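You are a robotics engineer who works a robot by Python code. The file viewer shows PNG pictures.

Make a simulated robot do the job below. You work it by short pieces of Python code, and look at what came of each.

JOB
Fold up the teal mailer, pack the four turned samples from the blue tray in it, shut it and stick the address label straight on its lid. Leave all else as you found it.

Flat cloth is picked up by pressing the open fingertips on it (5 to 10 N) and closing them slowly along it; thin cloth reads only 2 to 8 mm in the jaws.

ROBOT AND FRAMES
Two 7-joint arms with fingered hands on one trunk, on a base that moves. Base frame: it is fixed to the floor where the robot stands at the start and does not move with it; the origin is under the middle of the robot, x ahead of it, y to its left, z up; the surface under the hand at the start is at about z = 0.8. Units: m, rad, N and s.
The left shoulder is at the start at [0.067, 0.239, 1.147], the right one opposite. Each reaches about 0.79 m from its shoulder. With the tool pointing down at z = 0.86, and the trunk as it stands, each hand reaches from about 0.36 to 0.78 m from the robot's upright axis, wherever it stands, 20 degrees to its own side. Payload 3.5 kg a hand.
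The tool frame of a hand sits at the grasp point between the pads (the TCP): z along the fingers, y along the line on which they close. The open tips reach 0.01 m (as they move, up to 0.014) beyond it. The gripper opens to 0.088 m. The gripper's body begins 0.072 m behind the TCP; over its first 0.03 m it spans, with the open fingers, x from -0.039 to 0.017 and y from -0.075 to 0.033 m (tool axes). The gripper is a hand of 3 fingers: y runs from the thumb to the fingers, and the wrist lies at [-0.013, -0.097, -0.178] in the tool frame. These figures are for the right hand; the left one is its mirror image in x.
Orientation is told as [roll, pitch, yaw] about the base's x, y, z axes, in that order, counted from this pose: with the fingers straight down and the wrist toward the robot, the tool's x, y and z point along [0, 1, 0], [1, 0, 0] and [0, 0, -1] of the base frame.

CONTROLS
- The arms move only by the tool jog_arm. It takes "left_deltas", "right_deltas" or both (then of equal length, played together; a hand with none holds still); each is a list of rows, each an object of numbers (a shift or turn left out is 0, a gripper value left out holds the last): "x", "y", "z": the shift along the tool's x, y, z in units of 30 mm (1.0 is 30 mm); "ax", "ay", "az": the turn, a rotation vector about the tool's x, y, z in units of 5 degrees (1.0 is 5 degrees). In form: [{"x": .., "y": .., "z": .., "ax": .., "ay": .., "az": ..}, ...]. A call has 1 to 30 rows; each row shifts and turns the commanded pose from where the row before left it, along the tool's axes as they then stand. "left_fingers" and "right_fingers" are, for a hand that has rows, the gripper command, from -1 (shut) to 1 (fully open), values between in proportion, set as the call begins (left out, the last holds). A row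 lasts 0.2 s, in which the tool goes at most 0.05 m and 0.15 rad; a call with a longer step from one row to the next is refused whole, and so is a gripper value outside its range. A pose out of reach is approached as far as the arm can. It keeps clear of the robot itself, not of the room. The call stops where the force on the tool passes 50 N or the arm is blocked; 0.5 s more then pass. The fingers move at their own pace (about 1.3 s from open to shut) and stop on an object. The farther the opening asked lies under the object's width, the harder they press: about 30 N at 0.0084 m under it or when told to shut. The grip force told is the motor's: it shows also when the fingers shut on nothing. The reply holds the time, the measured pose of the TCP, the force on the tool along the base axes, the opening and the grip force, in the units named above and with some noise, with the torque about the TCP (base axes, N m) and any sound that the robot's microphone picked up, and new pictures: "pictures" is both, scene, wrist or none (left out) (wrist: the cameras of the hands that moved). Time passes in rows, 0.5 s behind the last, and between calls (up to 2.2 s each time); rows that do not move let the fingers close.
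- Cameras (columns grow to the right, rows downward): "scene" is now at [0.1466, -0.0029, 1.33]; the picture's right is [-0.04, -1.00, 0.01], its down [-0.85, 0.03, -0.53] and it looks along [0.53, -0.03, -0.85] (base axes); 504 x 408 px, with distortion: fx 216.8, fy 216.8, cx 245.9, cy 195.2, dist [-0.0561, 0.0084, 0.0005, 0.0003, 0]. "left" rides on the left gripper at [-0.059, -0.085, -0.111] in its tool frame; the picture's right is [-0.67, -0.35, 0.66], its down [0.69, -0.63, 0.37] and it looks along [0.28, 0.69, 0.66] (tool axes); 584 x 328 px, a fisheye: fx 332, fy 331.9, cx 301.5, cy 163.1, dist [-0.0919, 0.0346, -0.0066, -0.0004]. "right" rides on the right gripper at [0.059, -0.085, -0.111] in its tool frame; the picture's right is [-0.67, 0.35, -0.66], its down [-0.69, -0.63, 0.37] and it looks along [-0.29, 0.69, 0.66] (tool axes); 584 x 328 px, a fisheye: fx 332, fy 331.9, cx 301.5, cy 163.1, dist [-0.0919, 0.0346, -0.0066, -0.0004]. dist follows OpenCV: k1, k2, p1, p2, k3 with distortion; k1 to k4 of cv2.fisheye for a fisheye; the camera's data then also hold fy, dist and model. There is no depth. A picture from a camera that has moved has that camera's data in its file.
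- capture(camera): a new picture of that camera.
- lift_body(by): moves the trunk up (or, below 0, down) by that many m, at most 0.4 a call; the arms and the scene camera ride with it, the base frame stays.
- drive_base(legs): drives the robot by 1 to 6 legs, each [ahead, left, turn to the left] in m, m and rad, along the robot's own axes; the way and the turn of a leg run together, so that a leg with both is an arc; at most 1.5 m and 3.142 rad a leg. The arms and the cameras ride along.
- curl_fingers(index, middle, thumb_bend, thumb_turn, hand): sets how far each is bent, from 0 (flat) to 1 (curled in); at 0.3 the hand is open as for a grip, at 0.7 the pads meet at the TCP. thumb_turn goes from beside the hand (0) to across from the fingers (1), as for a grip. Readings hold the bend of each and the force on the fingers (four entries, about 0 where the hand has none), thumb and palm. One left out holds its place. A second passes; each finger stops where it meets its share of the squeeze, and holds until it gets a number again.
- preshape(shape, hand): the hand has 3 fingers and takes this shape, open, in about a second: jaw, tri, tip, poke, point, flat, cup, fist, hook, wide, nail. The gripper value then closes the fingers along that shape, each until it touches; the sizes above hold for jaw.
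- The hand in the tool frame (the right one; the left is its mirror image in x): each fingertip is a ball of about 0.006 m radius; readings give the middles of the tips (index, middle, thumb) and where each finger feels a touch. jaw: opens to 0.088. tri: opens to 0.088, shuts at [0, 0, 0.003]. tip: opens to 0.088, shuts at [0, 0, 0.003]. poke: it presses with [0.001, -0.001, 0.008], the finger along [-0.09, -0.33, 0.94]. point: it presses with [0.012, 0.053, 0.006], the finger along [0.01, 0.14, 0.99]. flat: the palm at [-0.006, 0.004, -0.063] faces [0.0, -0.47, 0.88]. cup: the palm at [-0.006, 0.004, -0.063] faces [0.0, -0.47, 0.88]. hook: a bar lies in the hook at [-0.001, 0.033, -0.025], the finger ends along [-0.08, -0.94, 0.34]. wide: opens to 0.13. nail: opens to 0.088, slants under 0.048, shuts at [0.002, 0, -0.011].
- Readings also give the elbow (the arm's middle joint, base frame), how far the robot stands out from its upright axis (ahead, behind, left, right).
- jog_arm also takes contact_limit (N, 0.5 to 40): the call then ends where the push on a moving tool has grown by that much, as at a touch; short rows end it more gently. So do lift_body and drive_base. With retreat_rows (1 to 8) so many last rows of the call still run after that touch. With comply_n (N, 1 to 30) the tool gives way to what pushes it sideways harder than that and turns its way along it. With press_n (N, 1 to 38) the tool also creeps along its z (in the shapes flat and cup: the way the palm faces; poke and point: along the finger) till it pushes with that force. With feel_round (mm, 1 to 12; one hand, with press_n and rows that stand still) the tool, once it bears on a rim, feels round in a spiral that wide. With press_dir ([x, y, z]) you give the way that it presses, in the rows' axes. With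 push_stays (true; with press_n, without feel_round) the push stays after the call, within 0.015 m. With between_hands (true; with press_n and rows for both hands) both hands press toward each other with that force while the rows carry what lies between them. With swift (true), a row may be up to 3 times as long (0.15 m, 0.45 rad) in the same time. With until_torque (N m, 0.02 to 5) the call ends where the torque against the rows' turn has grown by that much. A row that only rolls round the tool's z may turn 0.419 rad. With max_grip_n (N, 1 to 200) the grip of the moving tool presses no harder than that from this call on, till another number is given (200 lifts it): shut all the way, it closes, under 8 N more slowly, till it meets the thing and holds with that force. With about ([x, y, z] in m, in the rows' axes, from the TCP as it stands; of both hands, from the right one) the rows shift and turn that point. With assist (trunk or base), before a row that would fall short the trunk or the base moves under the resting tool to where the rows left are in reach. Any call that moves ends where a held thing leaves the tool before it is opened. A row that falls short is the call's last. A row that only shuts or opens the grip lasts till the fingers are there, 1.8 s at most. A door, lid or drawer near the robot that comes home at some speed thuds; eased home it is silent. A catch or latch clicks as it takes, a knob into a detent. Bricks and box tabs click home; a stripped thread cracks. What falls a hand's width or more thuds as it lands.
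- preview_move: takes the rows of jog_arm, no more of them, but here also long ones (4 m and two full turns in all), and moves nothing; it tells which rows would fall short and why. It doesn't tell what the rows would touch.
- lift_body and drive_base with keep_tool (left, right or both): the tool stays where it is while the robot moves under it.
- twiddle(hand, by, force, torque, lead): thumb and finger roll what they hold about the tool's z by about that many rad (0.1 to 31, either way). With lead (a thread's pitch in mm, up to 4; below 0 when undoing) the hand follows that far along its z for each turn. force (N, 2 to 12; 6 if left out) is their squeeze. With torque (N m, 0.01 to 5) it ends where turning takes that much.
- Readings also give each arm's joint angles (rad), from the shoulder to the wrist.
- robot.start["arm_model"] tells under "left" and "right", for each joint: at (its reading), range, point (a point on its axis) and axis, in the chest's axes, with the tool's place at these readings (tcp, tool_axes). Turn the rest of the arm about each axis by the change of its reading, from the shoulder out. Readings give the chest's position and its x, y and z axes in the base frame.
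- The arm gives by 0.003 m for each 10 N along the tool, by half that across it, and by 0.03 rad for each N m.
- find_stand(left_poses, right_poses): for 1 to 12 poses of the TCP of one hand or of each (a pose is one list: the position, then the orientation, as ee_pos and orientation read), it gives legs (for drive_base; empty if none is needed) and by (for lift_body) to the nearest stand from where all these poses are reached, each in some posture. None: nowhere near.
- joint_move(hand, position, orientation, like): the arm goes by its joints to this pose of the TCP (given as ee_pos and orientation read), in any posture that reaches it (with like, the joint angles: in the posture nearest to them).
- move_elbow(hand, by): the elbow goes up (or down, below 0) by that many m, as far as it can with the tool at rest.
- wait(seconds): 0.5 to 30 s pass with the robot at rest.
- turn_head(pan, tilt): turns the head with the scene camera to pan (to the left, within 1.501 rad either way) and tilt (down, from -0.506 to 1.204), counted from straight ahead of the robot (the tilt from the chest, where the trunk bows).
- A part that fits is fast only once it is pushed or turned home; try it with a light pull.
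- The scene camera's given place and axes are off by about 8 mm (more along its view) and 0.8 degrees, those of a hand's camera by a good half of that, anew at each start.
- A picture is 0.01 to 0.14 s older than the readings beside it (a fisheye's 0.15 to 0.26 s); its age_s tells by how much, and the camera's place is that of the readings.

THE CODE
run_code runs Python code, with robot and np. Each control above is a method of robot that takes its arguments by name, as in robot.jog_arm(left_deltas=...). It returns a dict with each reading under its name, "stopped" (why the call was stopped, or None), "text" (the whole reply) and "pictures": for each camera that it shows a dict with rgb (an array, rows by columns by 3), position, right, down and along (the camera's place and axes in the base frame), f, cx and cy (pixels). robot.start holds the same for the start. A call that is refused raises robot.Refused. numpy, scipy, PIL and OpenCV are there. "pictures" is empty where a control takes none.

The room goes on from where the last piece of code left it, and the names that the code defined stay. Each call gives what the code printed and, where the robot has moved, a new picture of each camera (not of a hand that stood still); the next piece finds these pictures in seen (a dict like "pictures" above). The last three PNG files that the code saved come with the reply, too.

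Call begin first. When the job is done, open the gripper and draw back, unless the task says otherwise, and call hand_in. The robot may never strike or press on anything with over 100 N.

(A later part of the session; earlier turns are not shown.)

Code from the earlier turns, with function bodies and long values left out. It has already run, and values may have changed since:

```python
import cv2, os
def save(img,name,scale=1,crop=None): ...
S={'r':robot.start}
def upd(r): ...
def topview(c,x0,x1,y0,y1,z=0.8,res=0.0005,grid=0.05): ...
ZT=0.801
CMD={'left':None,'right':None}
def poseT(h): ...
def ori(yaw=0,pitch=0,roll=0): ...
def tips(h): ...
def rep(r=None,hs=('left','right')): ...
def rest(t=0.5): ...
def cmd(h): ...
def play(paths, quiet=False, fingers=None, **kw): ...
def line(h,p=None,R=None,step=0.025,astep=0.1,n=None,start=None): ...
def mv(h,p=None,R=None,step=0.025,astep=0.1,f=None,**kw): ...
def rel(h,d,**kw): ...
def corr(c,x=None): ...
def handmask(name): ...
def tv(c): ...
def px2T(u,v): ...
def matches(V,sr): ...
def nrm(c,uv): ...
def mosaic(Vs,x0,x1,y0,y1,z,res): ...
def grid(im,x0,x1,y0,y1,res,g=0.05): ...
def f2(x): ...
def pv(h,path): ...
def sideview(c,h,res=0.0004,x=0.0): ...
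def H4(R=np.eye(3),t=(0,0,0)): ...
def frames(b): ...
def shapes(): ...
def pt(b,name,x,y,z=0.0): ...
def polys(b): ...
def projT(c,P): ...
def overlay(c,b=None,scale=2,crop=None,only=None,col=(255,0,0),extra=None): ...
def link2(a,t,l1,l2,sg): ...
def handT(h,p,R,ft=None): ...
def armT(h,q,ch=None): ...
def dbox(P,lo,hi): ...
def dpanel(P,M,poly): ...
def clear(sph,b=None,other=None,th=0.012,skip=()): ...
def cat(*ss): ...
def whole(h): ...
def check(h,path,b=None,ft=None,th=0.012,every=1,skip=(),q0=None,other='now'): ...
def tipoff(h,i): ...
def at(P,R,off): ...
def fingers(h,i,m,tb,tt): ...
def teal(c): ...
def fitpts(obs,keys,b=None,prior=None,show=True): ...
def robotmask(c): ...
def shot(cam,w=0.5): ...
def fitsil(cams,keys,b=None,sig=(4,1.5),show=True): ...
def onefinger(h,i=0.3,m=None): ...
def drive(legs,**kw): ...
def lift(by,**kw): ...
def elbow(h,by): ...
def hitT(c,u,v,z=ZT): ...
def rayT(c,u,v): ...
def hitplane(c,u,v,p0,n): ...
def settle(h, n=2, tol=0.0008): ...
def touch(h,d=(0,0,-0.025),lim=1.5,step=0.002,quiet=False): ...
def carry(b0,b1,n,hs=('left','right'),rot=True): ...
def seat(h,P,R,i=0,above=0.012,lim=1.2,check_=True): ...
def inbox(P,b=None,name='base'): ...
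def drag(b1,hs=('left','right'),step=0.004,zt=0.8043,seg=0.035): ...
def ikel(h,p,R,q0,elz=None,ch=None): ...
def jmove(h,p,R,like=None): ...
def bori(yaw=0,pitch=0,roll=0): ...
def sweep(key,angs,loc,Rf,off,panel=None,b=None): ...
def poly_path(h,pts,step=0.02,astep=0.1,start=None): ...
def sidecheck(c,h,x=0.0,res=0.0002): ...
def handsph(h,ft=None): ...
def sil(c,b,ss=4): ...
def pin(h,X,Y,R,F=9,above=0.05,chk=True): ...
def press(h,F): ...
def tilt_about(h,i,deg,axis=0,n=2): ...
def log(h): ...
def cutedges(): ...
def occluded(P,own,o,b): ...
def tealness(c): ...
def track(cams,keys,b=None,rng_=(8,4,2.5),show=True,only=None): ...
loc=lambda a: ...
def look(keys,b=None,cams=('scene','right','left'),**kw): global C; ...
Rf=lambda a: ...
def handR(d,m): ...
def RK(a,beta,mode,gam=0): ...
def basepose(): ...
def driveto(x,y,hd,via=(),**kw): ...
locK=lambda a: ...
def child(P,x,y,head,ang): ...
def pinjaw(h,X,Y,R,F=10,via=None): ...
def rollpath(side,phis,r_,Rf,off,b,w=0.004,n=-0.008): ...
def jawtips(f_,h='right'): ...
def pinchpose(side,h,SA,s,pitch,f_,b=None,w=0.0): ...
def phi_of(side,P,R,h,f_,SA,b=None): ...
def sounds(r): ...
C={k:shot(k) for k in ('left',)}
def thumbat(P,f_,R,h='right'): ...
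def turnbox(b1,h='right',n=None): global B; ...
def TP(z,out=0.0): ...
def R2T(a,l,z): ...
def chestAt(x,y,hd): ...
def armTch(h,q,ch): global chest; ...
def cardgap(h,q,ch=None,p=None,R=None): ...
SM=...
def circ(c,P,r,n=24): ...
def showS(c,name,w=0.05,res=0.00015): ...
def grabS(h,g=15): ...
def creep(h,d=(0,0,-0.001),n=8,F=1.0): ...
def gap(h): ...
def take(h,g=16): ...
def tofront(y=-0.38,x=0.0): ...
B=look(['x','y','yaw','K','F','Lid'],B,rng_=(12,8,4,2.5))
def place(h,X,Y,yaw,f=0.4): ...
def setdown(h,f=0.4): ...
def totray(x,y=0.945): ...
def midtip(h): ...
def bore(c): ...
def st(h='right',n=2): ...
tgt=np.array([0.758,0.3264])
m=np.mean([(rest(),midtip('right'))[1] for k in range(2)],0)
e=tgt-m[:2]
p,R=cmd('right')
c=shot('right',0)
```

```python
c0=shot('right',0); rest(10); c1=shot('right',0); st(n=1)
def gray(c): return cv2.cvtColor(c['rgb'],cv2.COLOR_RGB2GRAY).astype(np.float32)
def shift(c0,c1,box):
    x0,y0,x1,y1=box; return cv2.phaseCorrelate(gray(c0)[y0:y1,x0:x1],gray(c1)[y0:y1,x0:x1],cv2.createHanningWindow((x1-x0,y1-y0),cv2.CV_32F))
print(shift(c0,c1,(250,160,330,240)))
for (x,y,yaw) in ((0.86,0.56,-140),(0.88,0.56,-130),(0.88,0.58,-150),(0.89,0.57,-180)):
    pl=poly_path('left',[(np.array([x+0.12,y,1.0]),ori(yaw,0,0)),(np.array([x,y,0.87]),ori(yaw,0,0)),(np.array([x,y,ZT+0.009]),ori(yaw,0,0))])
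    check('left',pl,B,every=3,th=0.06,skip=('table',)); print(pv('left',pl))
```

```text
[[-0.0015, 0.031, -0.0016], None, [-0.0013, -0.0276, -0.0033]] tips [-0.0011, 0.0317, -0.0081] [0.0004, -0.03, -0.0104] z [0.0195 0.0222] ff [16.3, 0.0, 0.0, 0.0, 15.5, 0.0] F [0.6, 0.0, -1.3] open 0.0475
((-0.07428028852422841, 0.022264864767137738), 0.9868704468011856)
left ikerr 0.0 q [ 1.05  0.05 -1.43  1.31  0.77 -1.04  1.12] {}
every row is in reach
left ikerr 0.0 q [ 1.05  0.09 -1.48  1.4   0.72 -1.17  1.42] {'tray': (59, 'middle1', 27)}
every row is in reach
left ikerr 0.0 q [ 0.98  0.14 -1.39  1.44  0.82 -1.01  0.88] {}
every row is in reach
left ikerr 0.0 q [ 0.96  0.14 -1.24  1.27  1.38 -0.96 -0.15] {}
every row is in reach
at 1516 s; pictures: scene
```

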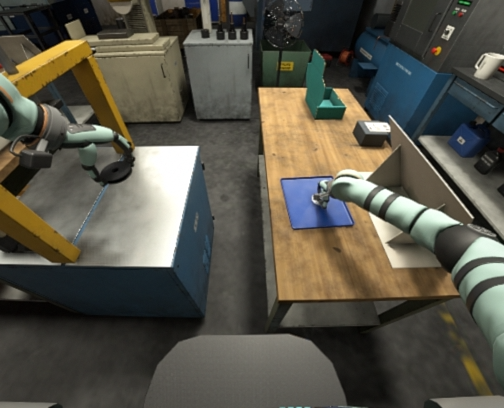

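```python
x,y,yaw=0.86,0.55,-140
pl=poly_path('left',[(np.array([x+0.12,y,1.0]),ori(yaw,0,0)),(np.array([x,y,0.87]),ori(yaw,0,0))])+poly_path('left',[(np.array([x,y,ZT+0.02]),ori(yaw,0,0))],step=0.008,start=(np.array([x,y,0.87]),ori(yaw,0,0)))
play({'left':pl},quiet=True)
r=mv('left',(x,y,ZT+0.005),step=0.002,contact_limit=3.0,quiet=True); rest(); rep(hs=('left',))
p,R=cmd('left'); play({'left':[(p+[0,0,0.0005],R)]*4},fingers={'left':0.55},quiet=True); PD=poseT('left')
mv('left',(x,y,0.86),step=0.008,quiet=True)
SM['black']=[x,y,0.010,0.055]
c=shot('left'); save(showS(c,'black'),'a.png')
mv('left',(1.03,0.52,0.93),ori(-140,0,0),quiet=True); st(n=1)
```

```text
t=1525.7 stop=stopped in row 8 (left hand): the force on the tool changed by as much as was asked; the commanded pose now lies on the row's line, as far along as the tool got
 left: p=[0.8608 0.5513 0.8103] ypr=[-140.4   -0.1    0.2] F=[ 0.   0.1 -0.3] ff=[14.1, 7.9, 0.1, 0.0, 17.4, 0.0] open=0.0445 g=16.2
  !left_touch: [[-0.0044, 0.0268, 0.0022], [0.0085, 0.0262, 0.0021], [0.0001, -0.0278, 0.0001]]
  !right_touch: [[0.0006, 0.0302, -0.0032], -, [-0.0007, -0.0278, -0.0021]]
t=1526.2 stop=None
 left: p=[0.8608 0.5513 0.8103] ypr=[-140.4   -0.1    0.2] F=[ 1.1  0.2 -0.3] ff=[13.9, 8.0, 0.0, 0.0, 17.4, 0.0] open=0.0445 g=16.3
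  !left_touch: [[-0.0054, 0.0269, 0.0016], [0.0081, 0.0259, 0.0025], [0.0001, -0.0284, 0.0002]]
  !right_touch: [[0.0002, 0.0301, -0.0032], -, [-0.0024, -0.0284, -0.0021]]
[[0.0, 0.0297, -0.0028], None, [-0.0007, -0.0285, -0.0024]] tips [0.0001, 0.0309, -0.0091] [0.0012, -0.0309, -0.0089] z [0.0214 0.0216] ff [16.2, 0.1, 0.0, 0.1, 16.1, 0.0] F [0.9, -0.1, -1.4] open 0.0505
at 1533 s; pictures: scene, left, a.png
```

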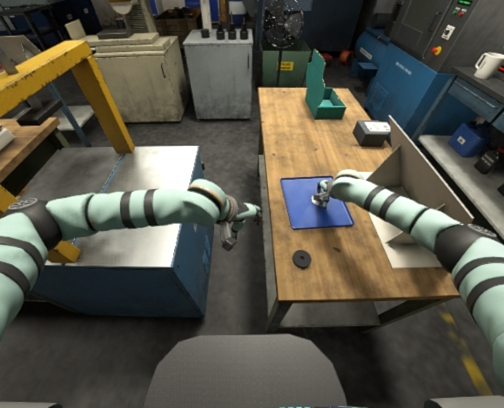

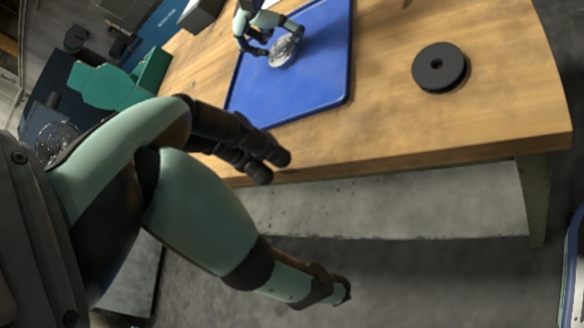

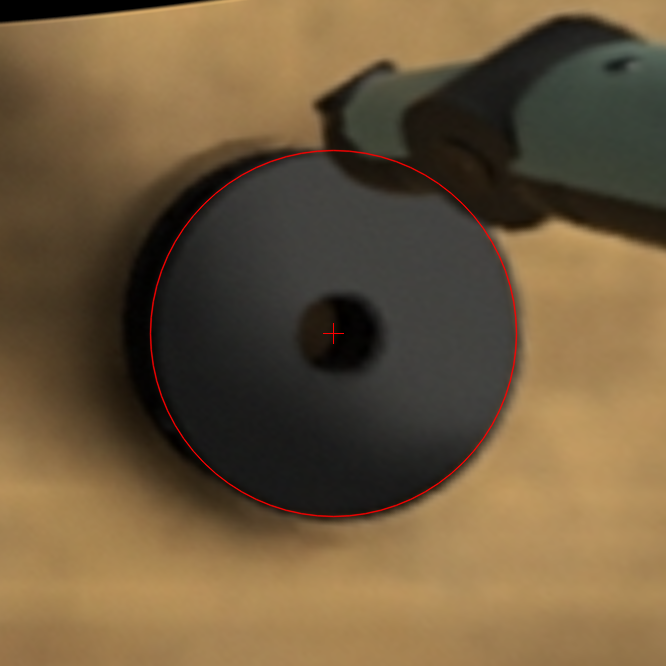

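```python
rel('right',(0,0,0.022),step=0.004,quiet=True); z=cmd('right')[0][2]
pl=poly_path('right',[(np.array([0.83,0.47,z]),ori(-93,0,0)),(np.array([0.859,0.549,z]),ori(-93,0,0))],step=0.01)
check('right',pl,B,every=3,th=0.05,skip=('table','tray')); print(pv('right',pl))
r=play({'right':pl+pl[-1:]},quiet=True); st(n=1)
cl=shot('left',0); save(cl['rgb'],'a.png',4,(360,10,520,130))
SM['flange']=[0.86,0.549,z-ZT-0.0035+0.006,0.057]; c=shot('right',0); save(showS(c,'flange'),'b.png')
```

```text
right ikerr 0.0 q [ 0.51  0.88 -1.02  2.13  0.67 -1.61  1.82] {'card3': (38, 'fore', 3)}
every row is in reach
[[0.0011, 0.03, -0.0023], None, [-0.0023, -0.0268, -0.0016]] tips [0.0001, 0.0309, -0.0091] [0.0, -0.0304, -0.0088] z [0.0463 0.0468] ff [15.7, 0.0, 0.0, 0.0, 15.8, 0.1] F [-0.1, -1.3, -1.7] open 0.0505
at 1541 s; pictures: scene, right, a.png, b.png
```

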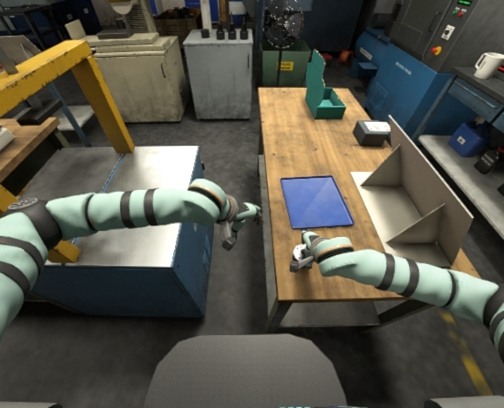

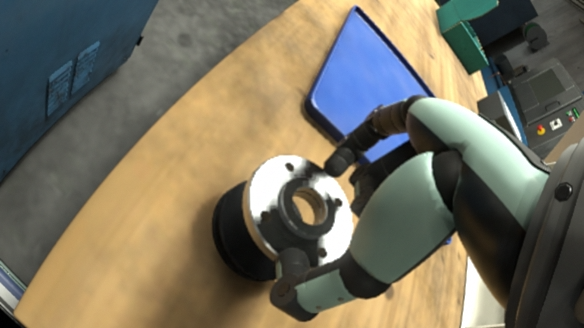

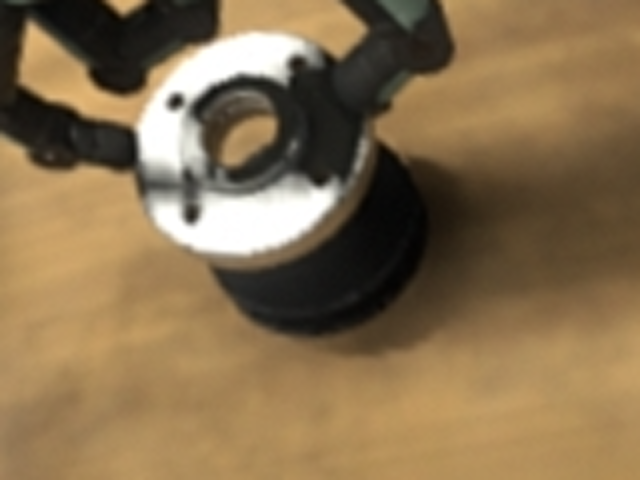

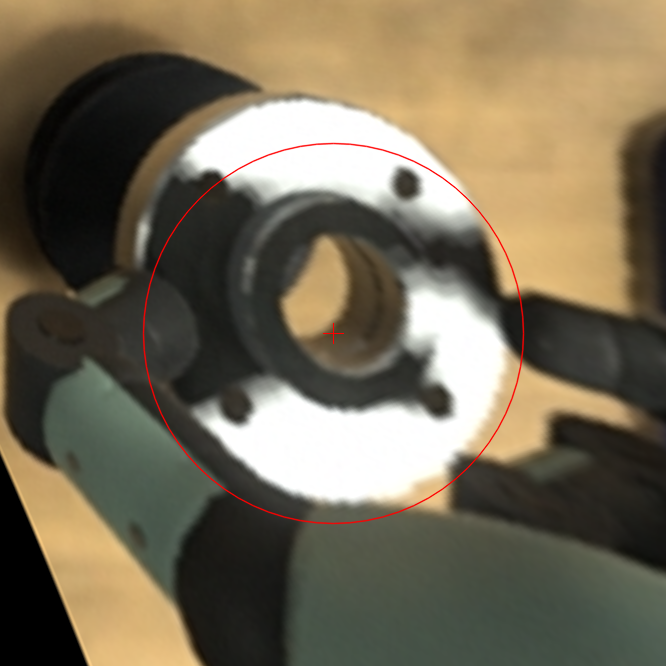

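```python
mv('right',(0.858,0.549,ZT+0.022),step=0.004,quiet=True)
mv('right',(0.858,0.549,ZT+0.0125),step=0.0015,contact_limit=3,quiet=True); st(n=1); print(poseT('right')[0]-[0,0,ZT])
c=shot('right',0); save(c['rgb'],'a.png',4,(200,110,400,328))
```

```text
t=1544.6 stop=stopped in row 7 (right hand): the force on the tool changed by as much as was asked; the commanded pose now lies on the row's line, as far along as the tool got
 right: p=[0.8595 0.5497 0.8146] ypr=[-92.8   0.8   0.5] F=[ 0.   0.  -0.2] ff=[17.1, 0.0, 0.1, 0.1, 17.1, 0.0] open=0.0502 g=17.4
  !right_touch: [[0.001, 0.0302, -0.0027], -, [-0.0002, -0.0284, -0.0019]]
[[0.0012, 0.0301, -0.0035], None, [-0.0003, -0.0282, -0.0017]] tips [0.0001, 0.0309, -0.0091] [0.0022, -0.0302, -0.0094] z [0.0223 0.0234] ff [17.0, 0.1, 0.0, 0.1, 17.5, 0.0] F [-0.3, 0.3, -0.8] open 0.0502
[0.8595 0.5498 0.0136]
at 1545 s; pictures: scene, right, a.png
```

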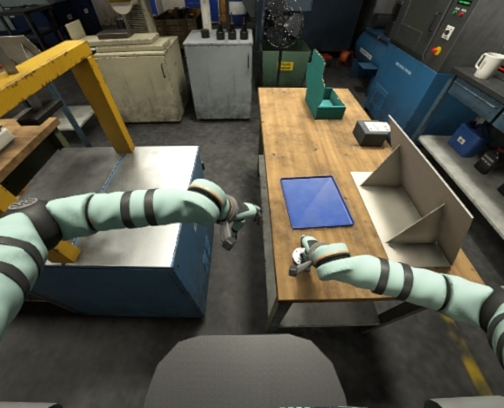

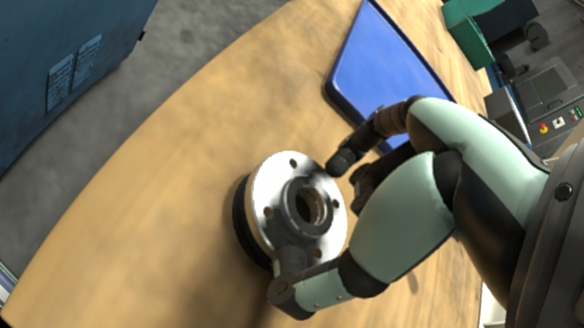

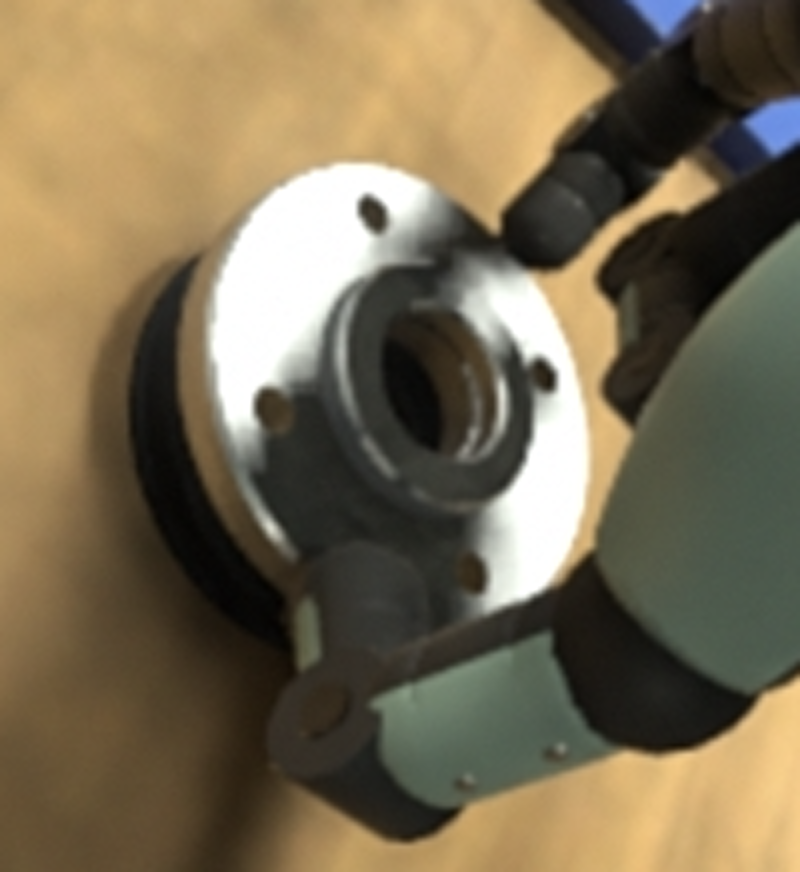

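```python
rel('right',(0,0,-0.0008),quiet=True)
p,R=cmd('right'); play({'right':[(p,R)]*4},fingers={'right':0.45},quiet=True)
mv('right',(0.858,0.549,ZT+0.05),step=0.006,quiet=True)
upd(robot.preshape(shape='jaw',hand='right')); CMD['right']=None
p,R=cmd('right'); play({'right':[(p,R)]*4},fingers={'right':0.65},max_grip_n=20,quiet=True)
mv('right',(0.859,0.549,ZT+0.036),ori(-93,0,0),step=0.005,quiet=True)
SM['flange']=[0.86,0.549,0.0165,0.057]; c=shot('right'); save(showS(c,'flange'),'b.png'); rep(hs=('right',))
cl=shot('left',0); save(cl['rgb'],'a.png',4,(360,10,520,130))
```

```text
t=1553.6 stop=None
 right: p=[0.8605 0.5504 0.8371] ypr=[-93.4  -0.1   0.1] F=[0.4 0.2 0.7] ff=[0.1, 0.0, 0.0, 0.1, 0.1, 0.0] open=0.0746 g=0.0
at 1554 s; pictures: scene, right, b.png, a.png
```

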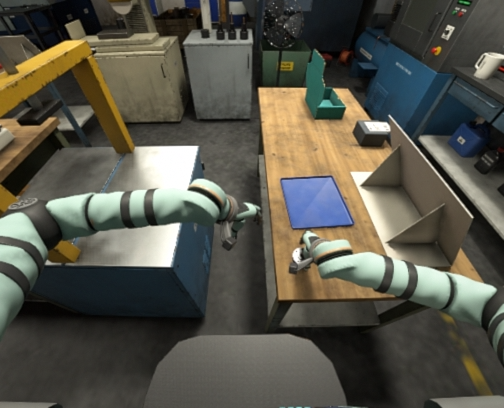

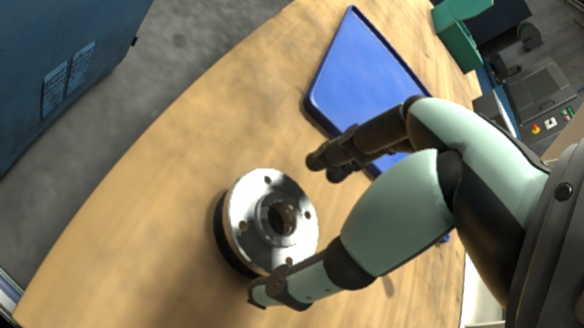

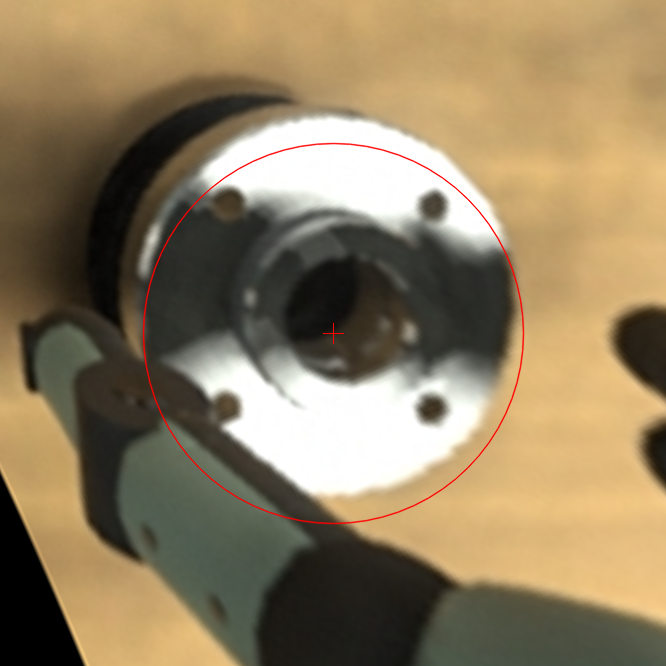

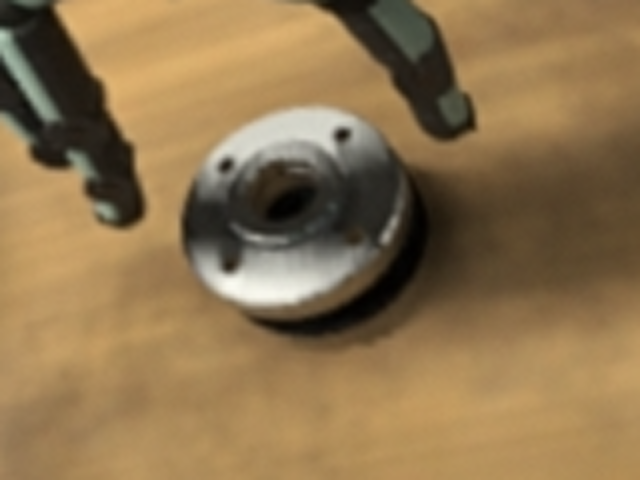

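```python
mv('right',(0.8615,0.5485,ZT+0.0158),step=0.004,quiet=True); rest(); print((tips('right')-[0,0,ZT]).round(4))
p,R=cmd('right'); play({'right':[(p,R)]*6},fingers={'right':-0.2},max_grip_n=16,quiet=True); st()
rel('right',(0,0,0.012),step=0.003,quiet=True); st(n=1)
c0=shot('right',0); rest(12); c1=shot('right',0); st(n=1); print(shift(c0,c1,(250,160,330,240)))
cl=shot('left',0); save(cl['rgb'],'a.png',4,(360,0,520,120))
```

```text
[[0.8661 0.5105 0.0121]
 [0.8517 0.5088 0.0139]
 [0.8659 0.5924 0.0152]]
[[0.0052, 0.0302, 0.003], [-0.0071, 0.0289, 0.0027], [0.0019, -0.0282, 0.0029]] tips [0.0052, 0.0333, 0.0036] [0.0006, -0.0303, 0.003] z [0.0136 0.014 ] ff [9.2, 6.6, 0.0, 0.0, 15.6, 0.1] F [-0.4, -0.1, 0.1] open 0.049
[[0.0046, 0.0296, 0.0029], [-0.0075, 0.0296, 0.0032], [0.0014, -0.027, 0.0031]] tips [0.0052, 0.0333, 0.0036] [0.0006, -0.0303, 0.003] z [0.0136 0.014 ] ff [9.1, 6.7, 0.1, 0.0, 15.6, 0.1] F [-0.4, 0.6, -0.3] open 0.049
[[0.0049, 0.0292, 0.0031], [-0.0081, 0.0284, 0.0034], [-0.0005, -0.0273, 0.0036]] tips [0.0052, 0.0333, 0.0036] [-0.0007, -0.031, 0.0034] z [0.0231 0.0231] ff [9.0, 6.8, 0.1, 0.0, 15.5, 0.0] F [-0.2, -0.5, -1.7] open 0.0488
[[0.0053, 0.03, 0.0036], [-0.008, 0.0289, 0.0033], [0.0009, -0.0277, 0.0031]] tips [0.0052, 0.0333, 0.0036] [-0.0007, -0.031, 0.0034] z [0.023  0.0232] ff [9.2, 6.9, 0.0, 0.0, 16.0, 0.0] F [-0.3, -0.5, -1.4] open 0.0487
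((-1.0845139343197943, 0.3627058602514097), 1.0148363864421845)
at 1573 s; pictures: scene, right, a.png
```

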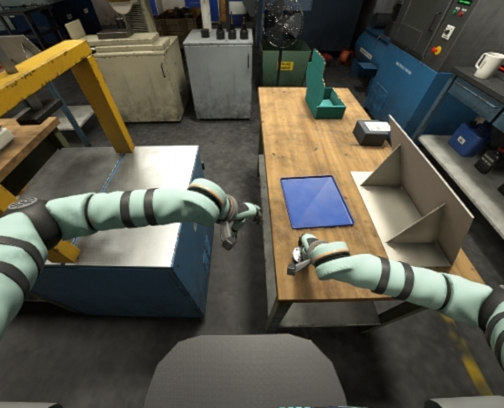

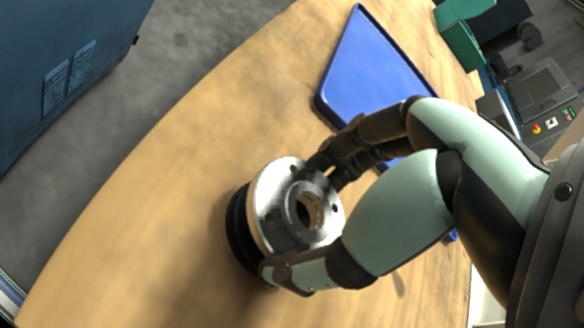

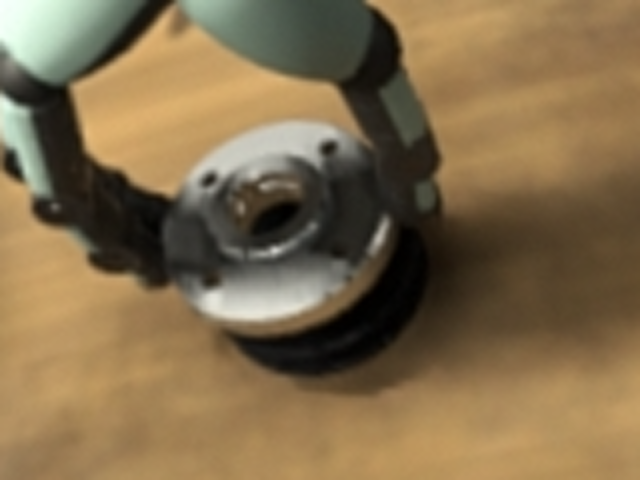

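```python
cs=[c1]
for i in range(3):
    rest(5); cs.append(shot('right',0)); print(S['r']['time_s'],shift(cs[-2],cs[-1],(250,160,330,240))[0],shift(cs[-2],cs[-1],(275,180,330,235))[0],S['r']['right_opening'])
save(np.hstack([cv2.resize(c['rgb'][140:300,220:370],None,fx=3,fy=3,interpolation=cv2.INTER_CUBIC) for c in (c0,c1,cs[-1])]),'a.png')
```

```text
1578.0 (-0.33462238372781883, 0.23278221664480014) (-0.2498021593508284, 0.04654266640188354) 0.0486
1583.0 (-1.0746140432629403, -0.3856651688872361) (-1.0007207188741063, -0.46634695155097106) 0.0485
1588.0 (0.02986833698147251, 0.12977346038460524) (0.036489430484913044, 0.07819010915632418) 0.0485
at 1588 s; pictures: scene, a.png
```

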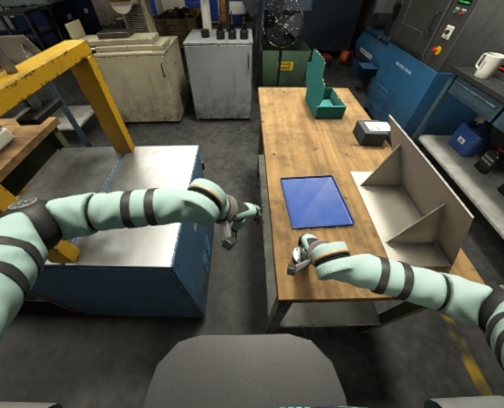

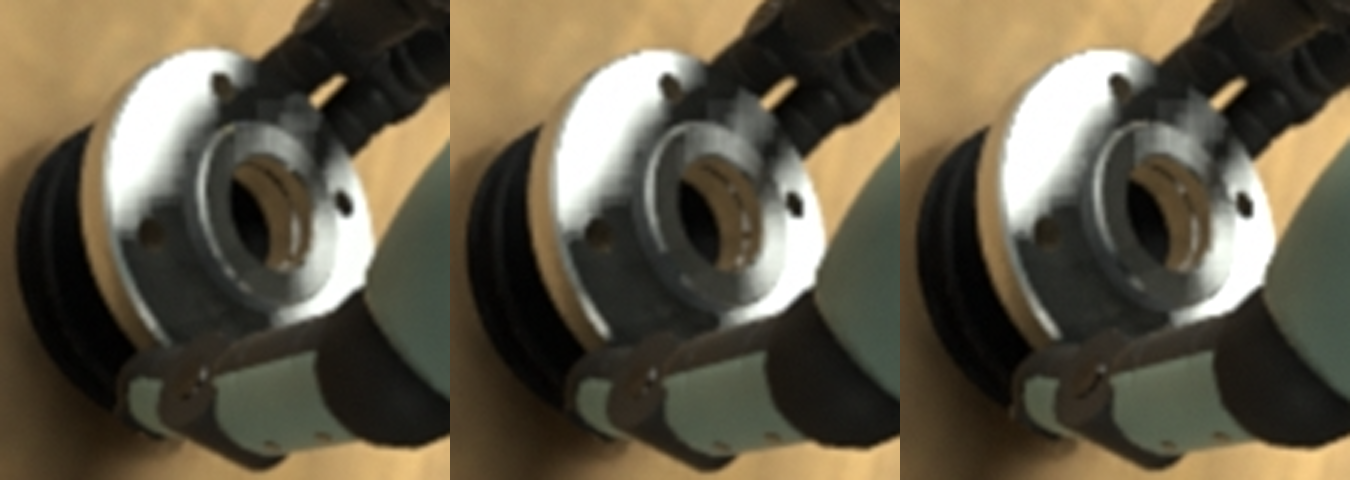

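```python
def holes(c,ref,pts=((270,218),(293,169),(335,208))):
    out=[]
    a=cv2.resize(gray(ref),None,fx=4,fy=4,interpolation=cv2.INTER_CUBIC); b=cv2.resize(gray(c),None,fx=4,fy=4,interpolation=cv2.INTER_CUBIC)
    for (u,v) in pts:
        t=a[4*v-28:4*v+28,4*u-28:4*u+28]; s=b[4*v-68:4*v+68,4*u-68:4*u+68]
        m=cv2.matchTemplate(s,t,cv2.TM_CCOEFF_NORMED); j,i=np.unravel_index(m.argmax(),m.shape); out.append(((i-40)/4,(j-40)/4))
    return np.array(out).tolist()
for c in cs: print(holes(c,c0,((270,218),(293,169),(335,208),(265,275))))
for i in range(4):
    rest(8); cs.append(shot('right',0)); r=S['r']; print(r['time_s'],holes(cs[-1],c0,((270,218),(293,169),(335,208),(265,275))),r['right_opening'],r['right_touch'],r['right_finger forces'])
```

```text
[[-0.5, 0.0], [-0.5, 0.5], [0.25, 0.25], [-0.5, 0.25]]
[[-0.5, 0.0], [-0.5, 0.5], [0.5, 0.5], [-0.5, 0.5]]
[[-1.5, 0.25], [-0.5, 0.5], [0.25, 0.75], [-1.5, -0.25]]
[[-1.25, 0.0], [-0.5, 0.5], [0.25, 0.75], [-1.5, -0.25]]
1596.0 [[-1.25, 0.0], [-0.5, 0.25], [0.25, 0.5], [-1.25, 0.0]] 0.0485 [[0.005, 0.03, 0.0033], [-0.0079, 0.0292, 0.0038], [0.0, -0.0279, 0.0034]] [9.2, 6.8, 0.1, 0.0, 15.9, 0.0]
1604.0 [[0.0, 0.75], [-1.0, 1.25], [0.5, -0.5], [1.5, 1.75]] 0.0485 [[0.0052, 0.0297, 0.0038], [-0.008, 0.0293, 0.0026], [-0.0012, -0.0278, 0.0028]] [8.5, 7.4, 0.0, 0.0, 15.8, 0.1]
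1612.0 [[-2.0, 0.25], [-1.25, 0.5], [0.0, -0.25], [-1.25, 0.0]] 0.0485 [[0.0049, 0.0306, 0.0027], [-0.0079, 0.0287, 0.0024], [-0.0004, -0.0275, 0.003]] [8.9, 7.1, 0.0, 0.0, 15.7, 0.0]
1620.0 [[-2.25, 0.5], [-1.25, 0.5], [0.5, 0.0], [-1.25, 0.0]] 0.0484 [[0.0051, 0.0294, 0.003], [-0.008, 0.0278, 0.0031], [0.0004, -0.0281, 0.0018]] [8.9, 7.0, 0.0, 0.0, 15.8, 0.0]
at 1620 s; pictures: scene
```

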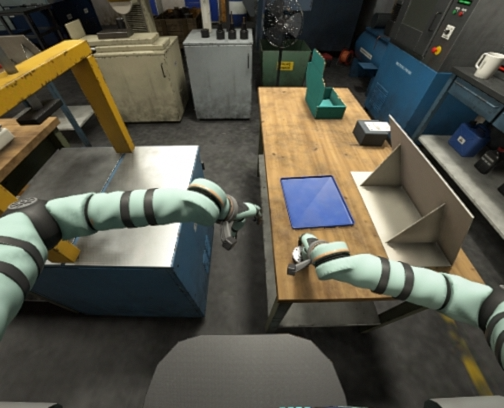

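```python
pl=poly_path('right',[(np.array([0.85,0.54,0.90]),ori(-90,0,0)),(np.array([0.76,0.50,0.95]),ori(-80,0,0))],step=0.015)
check('right',pl,B,every=2,th=0.05,skip=('table','tray'))
pl=poly_path('right',[(np.array([0.85,0.53,0.92]),ori(-90,0,0)),(R2T(0.43,-0.2,1.15),ori(-60,0,0))],step=0.02)
check('right',pl,B,every=2,th=0.05,skip=('table','tray')); t=pv('right',pl); print(t)
if 'every row' in t:
    play({'right':pl},quiet=True); st(n=1)
    x,y=0.86,0.5495
    pl=poly_path('left',[(np.array([x,y,0.88]),ori(-140,0,0)),(np.array([x,y,ZT+0.032]),ori(-140,0,0))])
    check('left',pl,B,every=2,th=0.04,skip=('table',)); play({'left':pl},fingers={'left':0.65},quiet=True)
    SM['black']=[x,y,0.010,0.055]; c=shot('left'); save(showS(c,'black'),'a.png'); rep(hs=('left',))
```

```text
right ikerr 0.0 q [ 0.63  1.33 -0.81  2.15  1.1  -1.17  1.25] {}
right ikerr 0.0 q [ 1.06  1.3  -0.57  2.21  1.87 -1.61  1.09] {}
every row is in reach
[[0.0051, 0.0304, 0.0022], [-0.0086, 0.0291, 0.0032], [0.0002, -0.028, 0.003]] tips [0.0052, 0.0333, 0.0036] [-0.0014, -0.031, 0.0029] z [0.3473 0.3478] ff [8.9, 6.4, 0.0, 0.1, 14.9, 0.0] F [0.0, 0.1, -2.0] open 0.0492
left ikerr 0.0 q [ 1.07  0.07 -1.38  1.34  0.83 -1.09  1.09] {}
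t=1627.6 stop=None
 left: p=[0.8597 0.5487 0.8327] ypr=[-139.7    0.3   -0.1] F=[ 0.   0.1 -0.1] ff=[0.0, 0.1, 0.1, 0.0, 0.1, 0.0] open=0.0724 g=0.1
  !right_touch: [[0.0053, 0.0303, 0.003], [-0.0081, 0.0289, 0.003], [-0.0002, -0.0284, 0.0034]]
at 1628 s; pictures: scene, right, left, a.png
```

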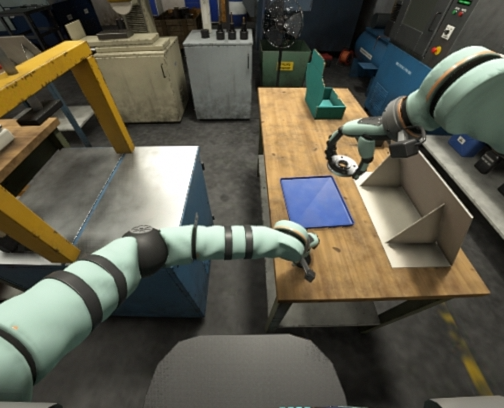

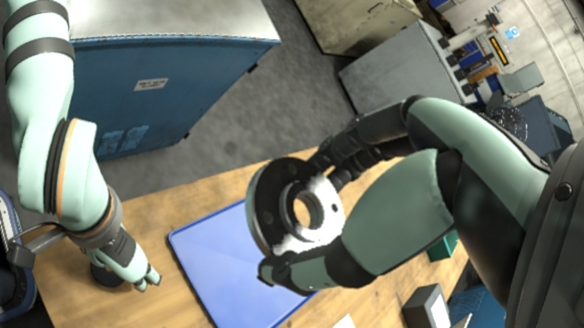

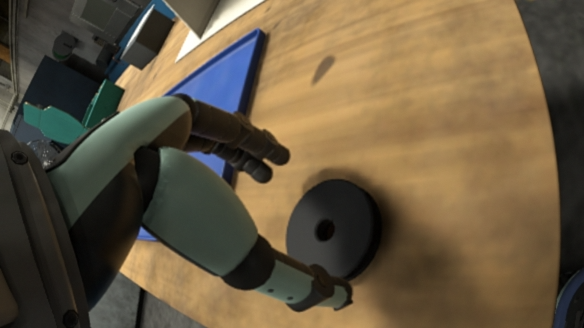

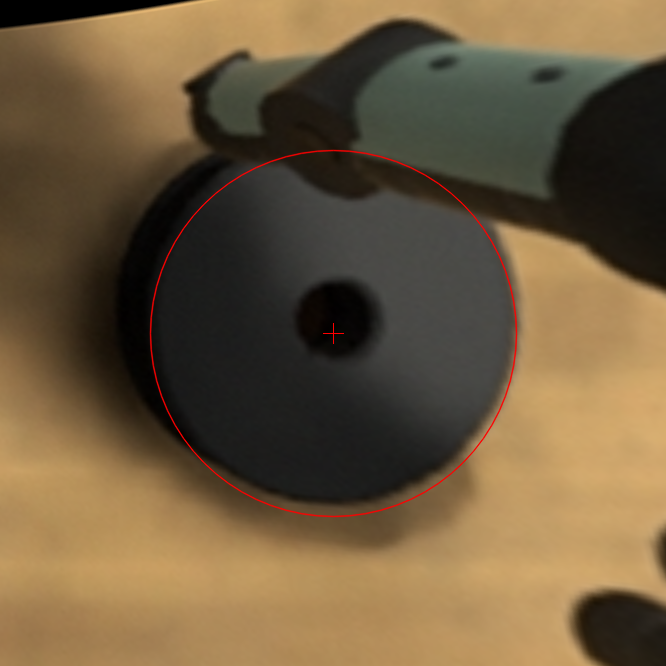

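```python
mv('left',(0.861,0.549,ZT+0.0125),step=0.003,contact_limit=4,quiet=True)
take('left')
ok=S['r']['left_opening']>0.042 and S['r']['left_gripper_force']>10
if ok:
    pl=poly_path('left',[(np.array([0.90,0.54,0.92]),ori(-140,0,0)),(np.array([1.08,0.53,1.05]),ori(-130,0,0)),(R2T(0.42,0.2,1.15),ori(-120,0,0))])
    check('left',pl,B,every=2,th=0.05,skip=('table',)); play({'left':pl},quiet=True); st(n=1); st('left',1)
    print(gap('left'),gap('right'))
```

```text
creep 5 [0.8625 0.5493 0.0089] [0.0046 0.0058 0.0072] [0.0, 3.4, 0.0, 0.1, 0.1, 0.1]
t=1634.5 stop=None
 left: p=[0.8619 0.5491 0.8102] ypr=[-139.9    0.    -0.1] F=[-0.9 -0.9  3.9] ff=[12.9, 8.9, 0.0, 0.0, 17.3, 0.0] open=0.0466 g=16.2
  !left_touch: [[-0.0056, 0.0288, 0.0024], [0.0076, 0.0273, 0.0057], [0.0002, -0.027, 0.0]]
  !right_touch: [[0.0051, 0.0299, 0.0027], [-0.0082, 0.0286, 0.0035], [-0.0001, -0.0285, 0.0029]]
t=1636.7 stop=None
 left: p=[0.8613 0.5501 0.8384] ypr=[-139.7    0.2   -0.1] F=[-0.3 -0.  -1.5] ff=[11.2, 6.0, 0.1, 0.0, 16.5, 0.1] open=0.0466 g=16.1
  !left_touch: [[-0.0044, 0.0274, 0.0014], [0.0089, 0.0276, 0.0026], [-0.0002, -0.026, 0.0]]
  !right_touch: [[0.0046, 0.0301, 0.0028], [-0.0078, 0.0285, 0.0033], [-0.0003, -0.0273, 0.0025]]
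left ikerr 0.0 q [ 1.2   1.48 -0.79  2.25  1.86 -1.37  1.01] {}
[[0.0058, 0.0301, 0.0024], [-0.0077, 0.0286, 0.0034], [0.0023, -0.0281, 0.0031]] tips [0.0052, 0.0333, 0.0036] [0.0023, -0.0316, 0.0028] z [0.3463 0.3471] ff [9.9, 6.1, 0.0, 0.0, 15.8, 0.0] F [0.1, -0.5, -1.1] open 0.0487
[[-0.0049, 0.0274, 0.0011], [0.0097, 0.0279, 0.0017], [-0.0004, -0.0257, 0.0]] tips [-0.0047, 0.0298, 0.0034] [-0.0004, -0.0286, 0.0034] z [0.3454 0.3456] ff [11.7, 7.8, 0.0, 0.0, 17.2, 0.0] F [-0.4, 0.1, -2.4] open 0.046
{} {}
at 1644 s; pictures: scene, left
```

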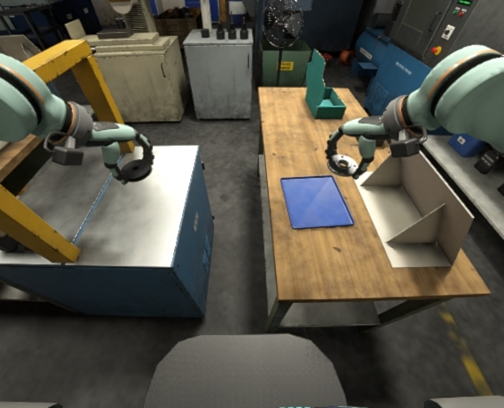

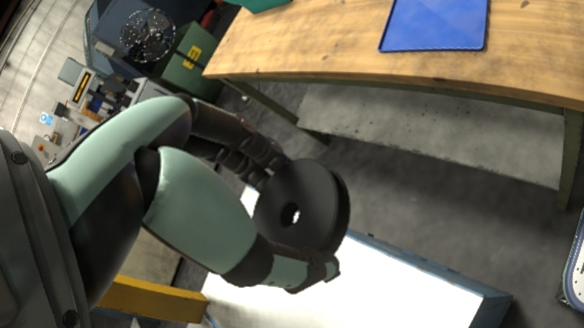

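```python
tofront(x=0.06); st(n=1); st('left',1)
lift(-0.10); upd(robot.turn_head(pan=0.0,tilt=0.8))
B=look(['x','y','yaw'],dict(B,F=88),rng_=(12,8,4,2.5))
P,R=place('right',-0.014,-0.035,45)
c=shot('right',0); save(overlay(c,B,1.5),'a.png')
```

```text
base [0.3799 1.0291] -45.5 None
base [-0.1053  0.6499] 1.7 None
base [ 0.0668 -0.3965] 0.5 None
[[0.0055, 0.0298, 0.0034], [-0.0078, 0.0286, 0.0024], [0.0014, -0.0269, 0.0014]] tips [0.0052, 0.0333, 0.0036] [-0.0004, -0.0309, 0.0018] z [0.3463 0.3481] ff [9.1, 7.1, 0.0, 0.0, 15.9, 0.0] F [0.1, -0.5, -1.6] open 0.0482
[[-0.0055, 0.028, 0.0009], [0.0088, 0.0272, 0.0021], [-0.0013, -0.0259, 0.0005]] tips [-0.0047, 0.0298, 0.0034] [-0.0018, -0.0291, 0.0014] z [0.3446 0.3468] ff [12.0, 7.5, 0.1, 0.0, 16.8, 0.1] F [0.4, -0.4, -1.8] open 0.0442
chest [ 0.0885 -0.3979  1.1282] [0.9463, 0.2781, -0.165] None
{'x': 0.5646, 'y': -0.3794, 'yaw': 1.7} | DL:15/0.5 DR:24/0.5 F:70/0.3 IL:20/0.4 IR:33/0.3 SL:15/0.4 SR:15/0.3 Tuck:51/0.2 base:17/0.2
right ikerr 0.0 q [ 1.09  0.72 -1.09  1.87  1.15 -1.22  0.9 ] {}
every row is in reach
t=1677.9 stop=None
 right: p=[ 0.5519 -0.4165  0.8219] ypr=[46.5  0.2  0. ] F=[ 0.3 -0.5 -1.4] ff=[9.1, 6.9, 0.0, 0.1, 15.8, 0.1] open=0.0482 g=16.1
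  !left_touch: [[-0.006, 0.0281, 0.0011], [0.009, 0.0279, 0.0021], [0.0, -0.0262, -0.0001]]
  !right_touch: [[0.0052, 0.0306, 0.003], [-0.0083, 0.029, 0.003], [0.0018, -0.0262, 0.0032]]
at 1678 s; pictures: scene, right, left, a.png
```

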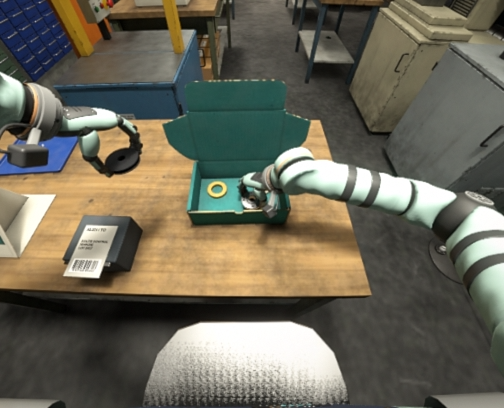

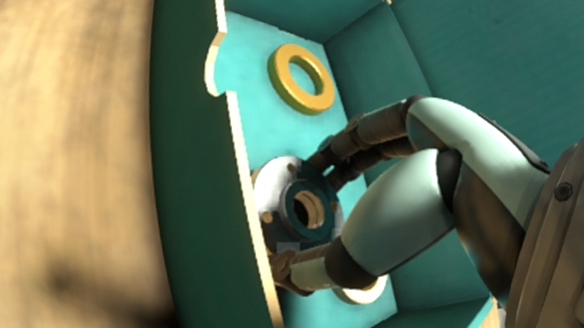

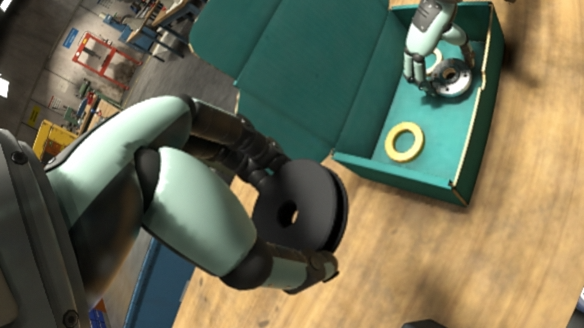

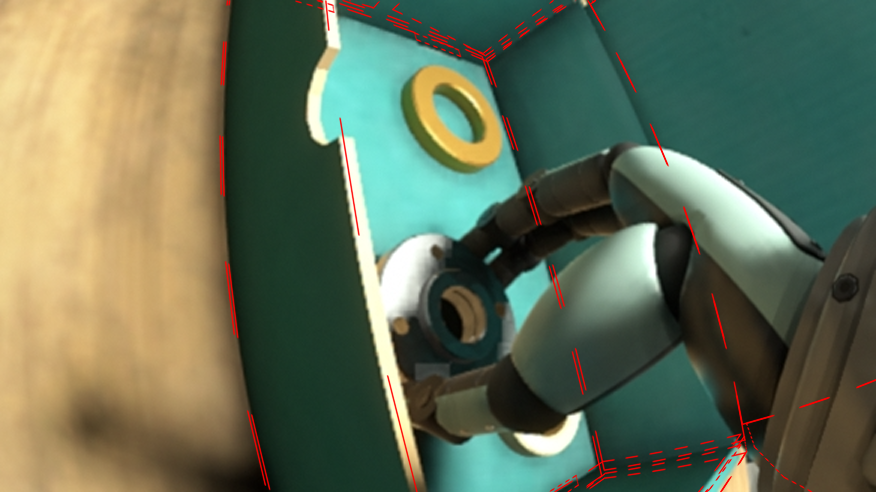

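```python
setdown('right',0.45)
mv('right',R2T(0.43,-0.2,1.03),ori(30,0,0),quiet=True)
c=shot('scene'); save(topview(corr(c),0.45,0.7,-0.53,-0.23,ZT+0.012,0.0005,0.05),'a.png')
P,R=place('left',-0.018,0.026,-36)
c=shot('right',0); save(overlay(c,B,2,(60,0,340,230)),'b.png')
```

```text
t=1679.9 stop=stopped in row 7 (right hand): the force on the tool changed by as much as was asked; the commanded pose now lies on the row's line, as far along as the tool got
 right: p=[ 0.5516 -0.4157  0.8134] ypr=[46.5  0.1 -0.1] F=[-0.6  0.8 -0.7] ff=[9.8, 6.6, 0.1, 0.1, 15.6, 0.0] open=0.0485 g=16.5
  !left_touch: [[-0.0059, 0.0276, 0.0009], [0.0091, 0.0279, 0.0026], [-0.0007, -0.0261, 0.0004]]
  !right_touch: [[0.0055, 0.0293, 0.0028], [-0.0094, 0.0294, 0.004], [0.0009, -0.0271, 0.0037]]
t=1680.5 stop=None
 right: p=[ 0.5516 -0.4157  0.8134] ypr=[46.5  0.2 -0.1] F=[ 0.2 -0.8 -0.7] ff=[9.8, 6.9, 0.1, 0.0, 15.8, 0.1] open=0.0485 g=15.7
  !left_touch: [[-0.0048, 0.028, 0.0007], [0.0086, 0.0277, 0.0026], [-0.001, -0.0261, 0.0]]
  !right_touch: [[0.0058, 0.0307, 0.0026], [-0.0085, 0.0292, 0.0037], [0.0006, -0.0267, 0.0018]]
t=1682.2 stop=None
 right: p=[ 0.5512 -0.4154  0.8129] ypr=[46.5  0.2 -0.1] F=[ 0.1  0.4 -0.1] ff=[0.0, 0.0, 0.1, 0.1, 0.1, 0.1] open=0.0647 g=0.0
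  !left_touch: [[-0.0061, 0.0274, 0.0012], [0.0085, 0.0279, 0.0022], [-0.0007, -0.0261, 0.0]]
left ikerr 0.0 q [ 1.12  0.78 -1.15  1.96  1.05 -1.31  1.24] {}
every row is in reach
t=1696.3 stop=None
 left: p=[ 0.5463 -0.3523  0.8229] ypr=[-34.4   0.    0.2] F=[ 0.1  1.1 -1.6] ff=[11.8, 8.3, 0.0, 0.0, 17.6, 0.1] open=0.0441 g=15.7
  !left_touch: [[-0.0044, 0.0282, 0.0008], [0.0098, 0.0278, 0.0021], [0.0004, -0.0263, 0.0004]]
at 1696 s; pictures: scene, right, left, a.png, b.png
```

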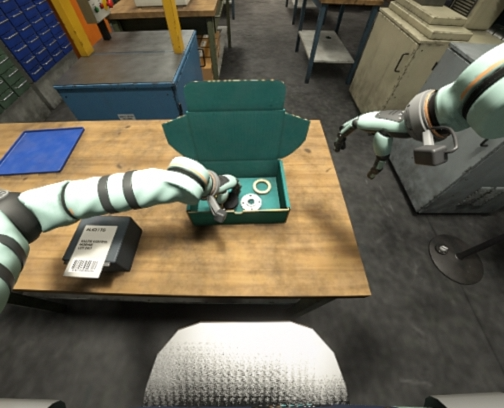

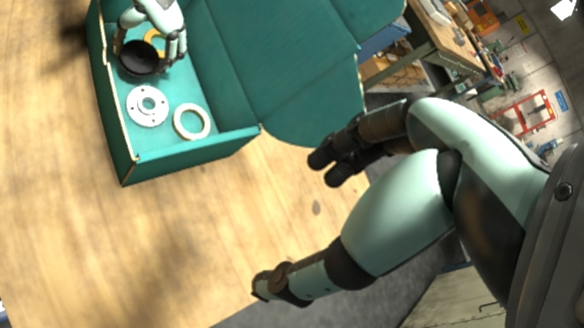

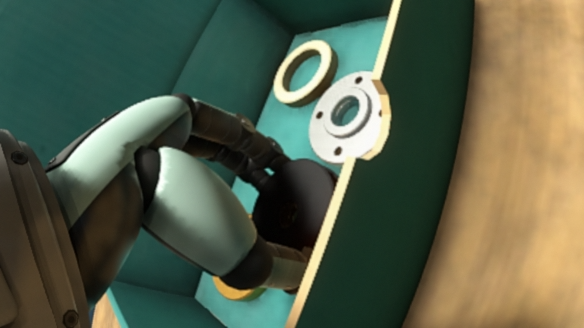

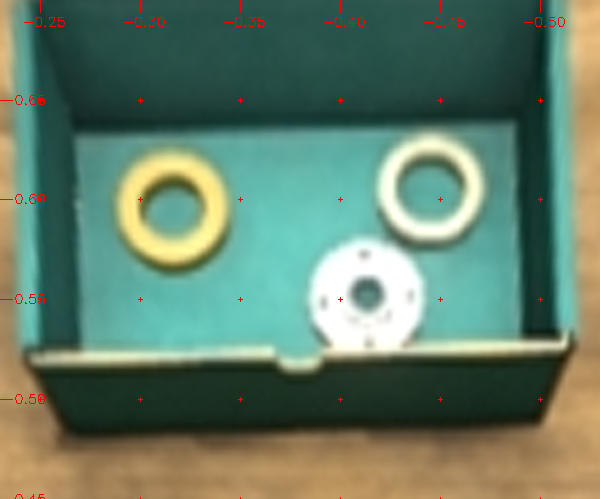

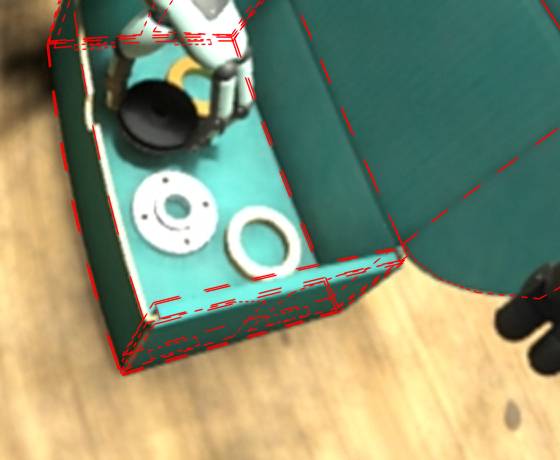

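```python
setdown('left',0.4)
c=shot('left'); save(topview(corr(c),0.46,0.67,-0.52,-0.24,ZT+0.012,0.0004,0.05),'a.png')
mv('left',R2T(0.42,0.2,1.03),ori(-30,0,0),quiet=True)
B=look(['x','y','yaw','K','F','Lid'],B,rng_=(8,4,2.5))
save(overlay(C['scene'],B,3,(120,50,380,280)),'b.png')
```

```text
t=1698.4 stop=stopped in row 7 (left hand): the force on the tool changed by as much as was asked; the commanded pose now lies on the row's line, as far along as the tool got
 left: p=[ 0.5461 -0.3533  0.8125] ypr=[-34.4  -0.2   0.1] F=[ 0.2 -0.7 -1.2] ff=[13.2, 8.1, 0.0, 0.0, 17.8, 0.1] open=0.0442 g=15.9
  !left_touch: [[-0.0043, 0.0291, 0.0009], [0.0093, 0.0283, 0.0023], [-0.0003, -0.026, 0.0004]]
t=1698.9 stop=None
 left: p=[ 0.5461 -0.3533  0.8125] ypr=[-34.4  -0.1   0.2] F=[-0.4 -0.4 -1.7] ff=[13.2, 8.0, 0.1, 0.1, 17.9, 0.1] open=0.0442 g=15.6
  !left_touch: [[-0.005, 0.0274, 0.001], [0.0088, 0.0277, 0.0025], [-0.0002, -0.0264, 0.0004]]
t=1700.7 stop=None
 left: p=[ 0.5462 -0.3538  0.8125] ypr=[-34.4  -0.1   0.2] F=[0.  0.8 0.8] ff=[0.0, 0.7, 0.0, 0.0, 0.1, 0.0] open=0.0615 g=0.0
  !left_touch: [-, [0.0046, 0.0359, 0.0108], -]
{'x': 0.5649, 'y': -0.3794, 'yaw': 1.2, 'K': 82.8, 'F': 87.1, 'Lid': 7.8} | DL:15/0.3 DR:16/0.4 F:67/0.3 FR:1/0.7 IL:21/0.3 IR:28/0.2 KL:1/0.2 KR:1/0.0 SL:15/0.3 SR:16/0.3 Tuck:48/0.2 base:16/0.2
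at 1708 s; pictures: scene, left, a.png, b.png
```

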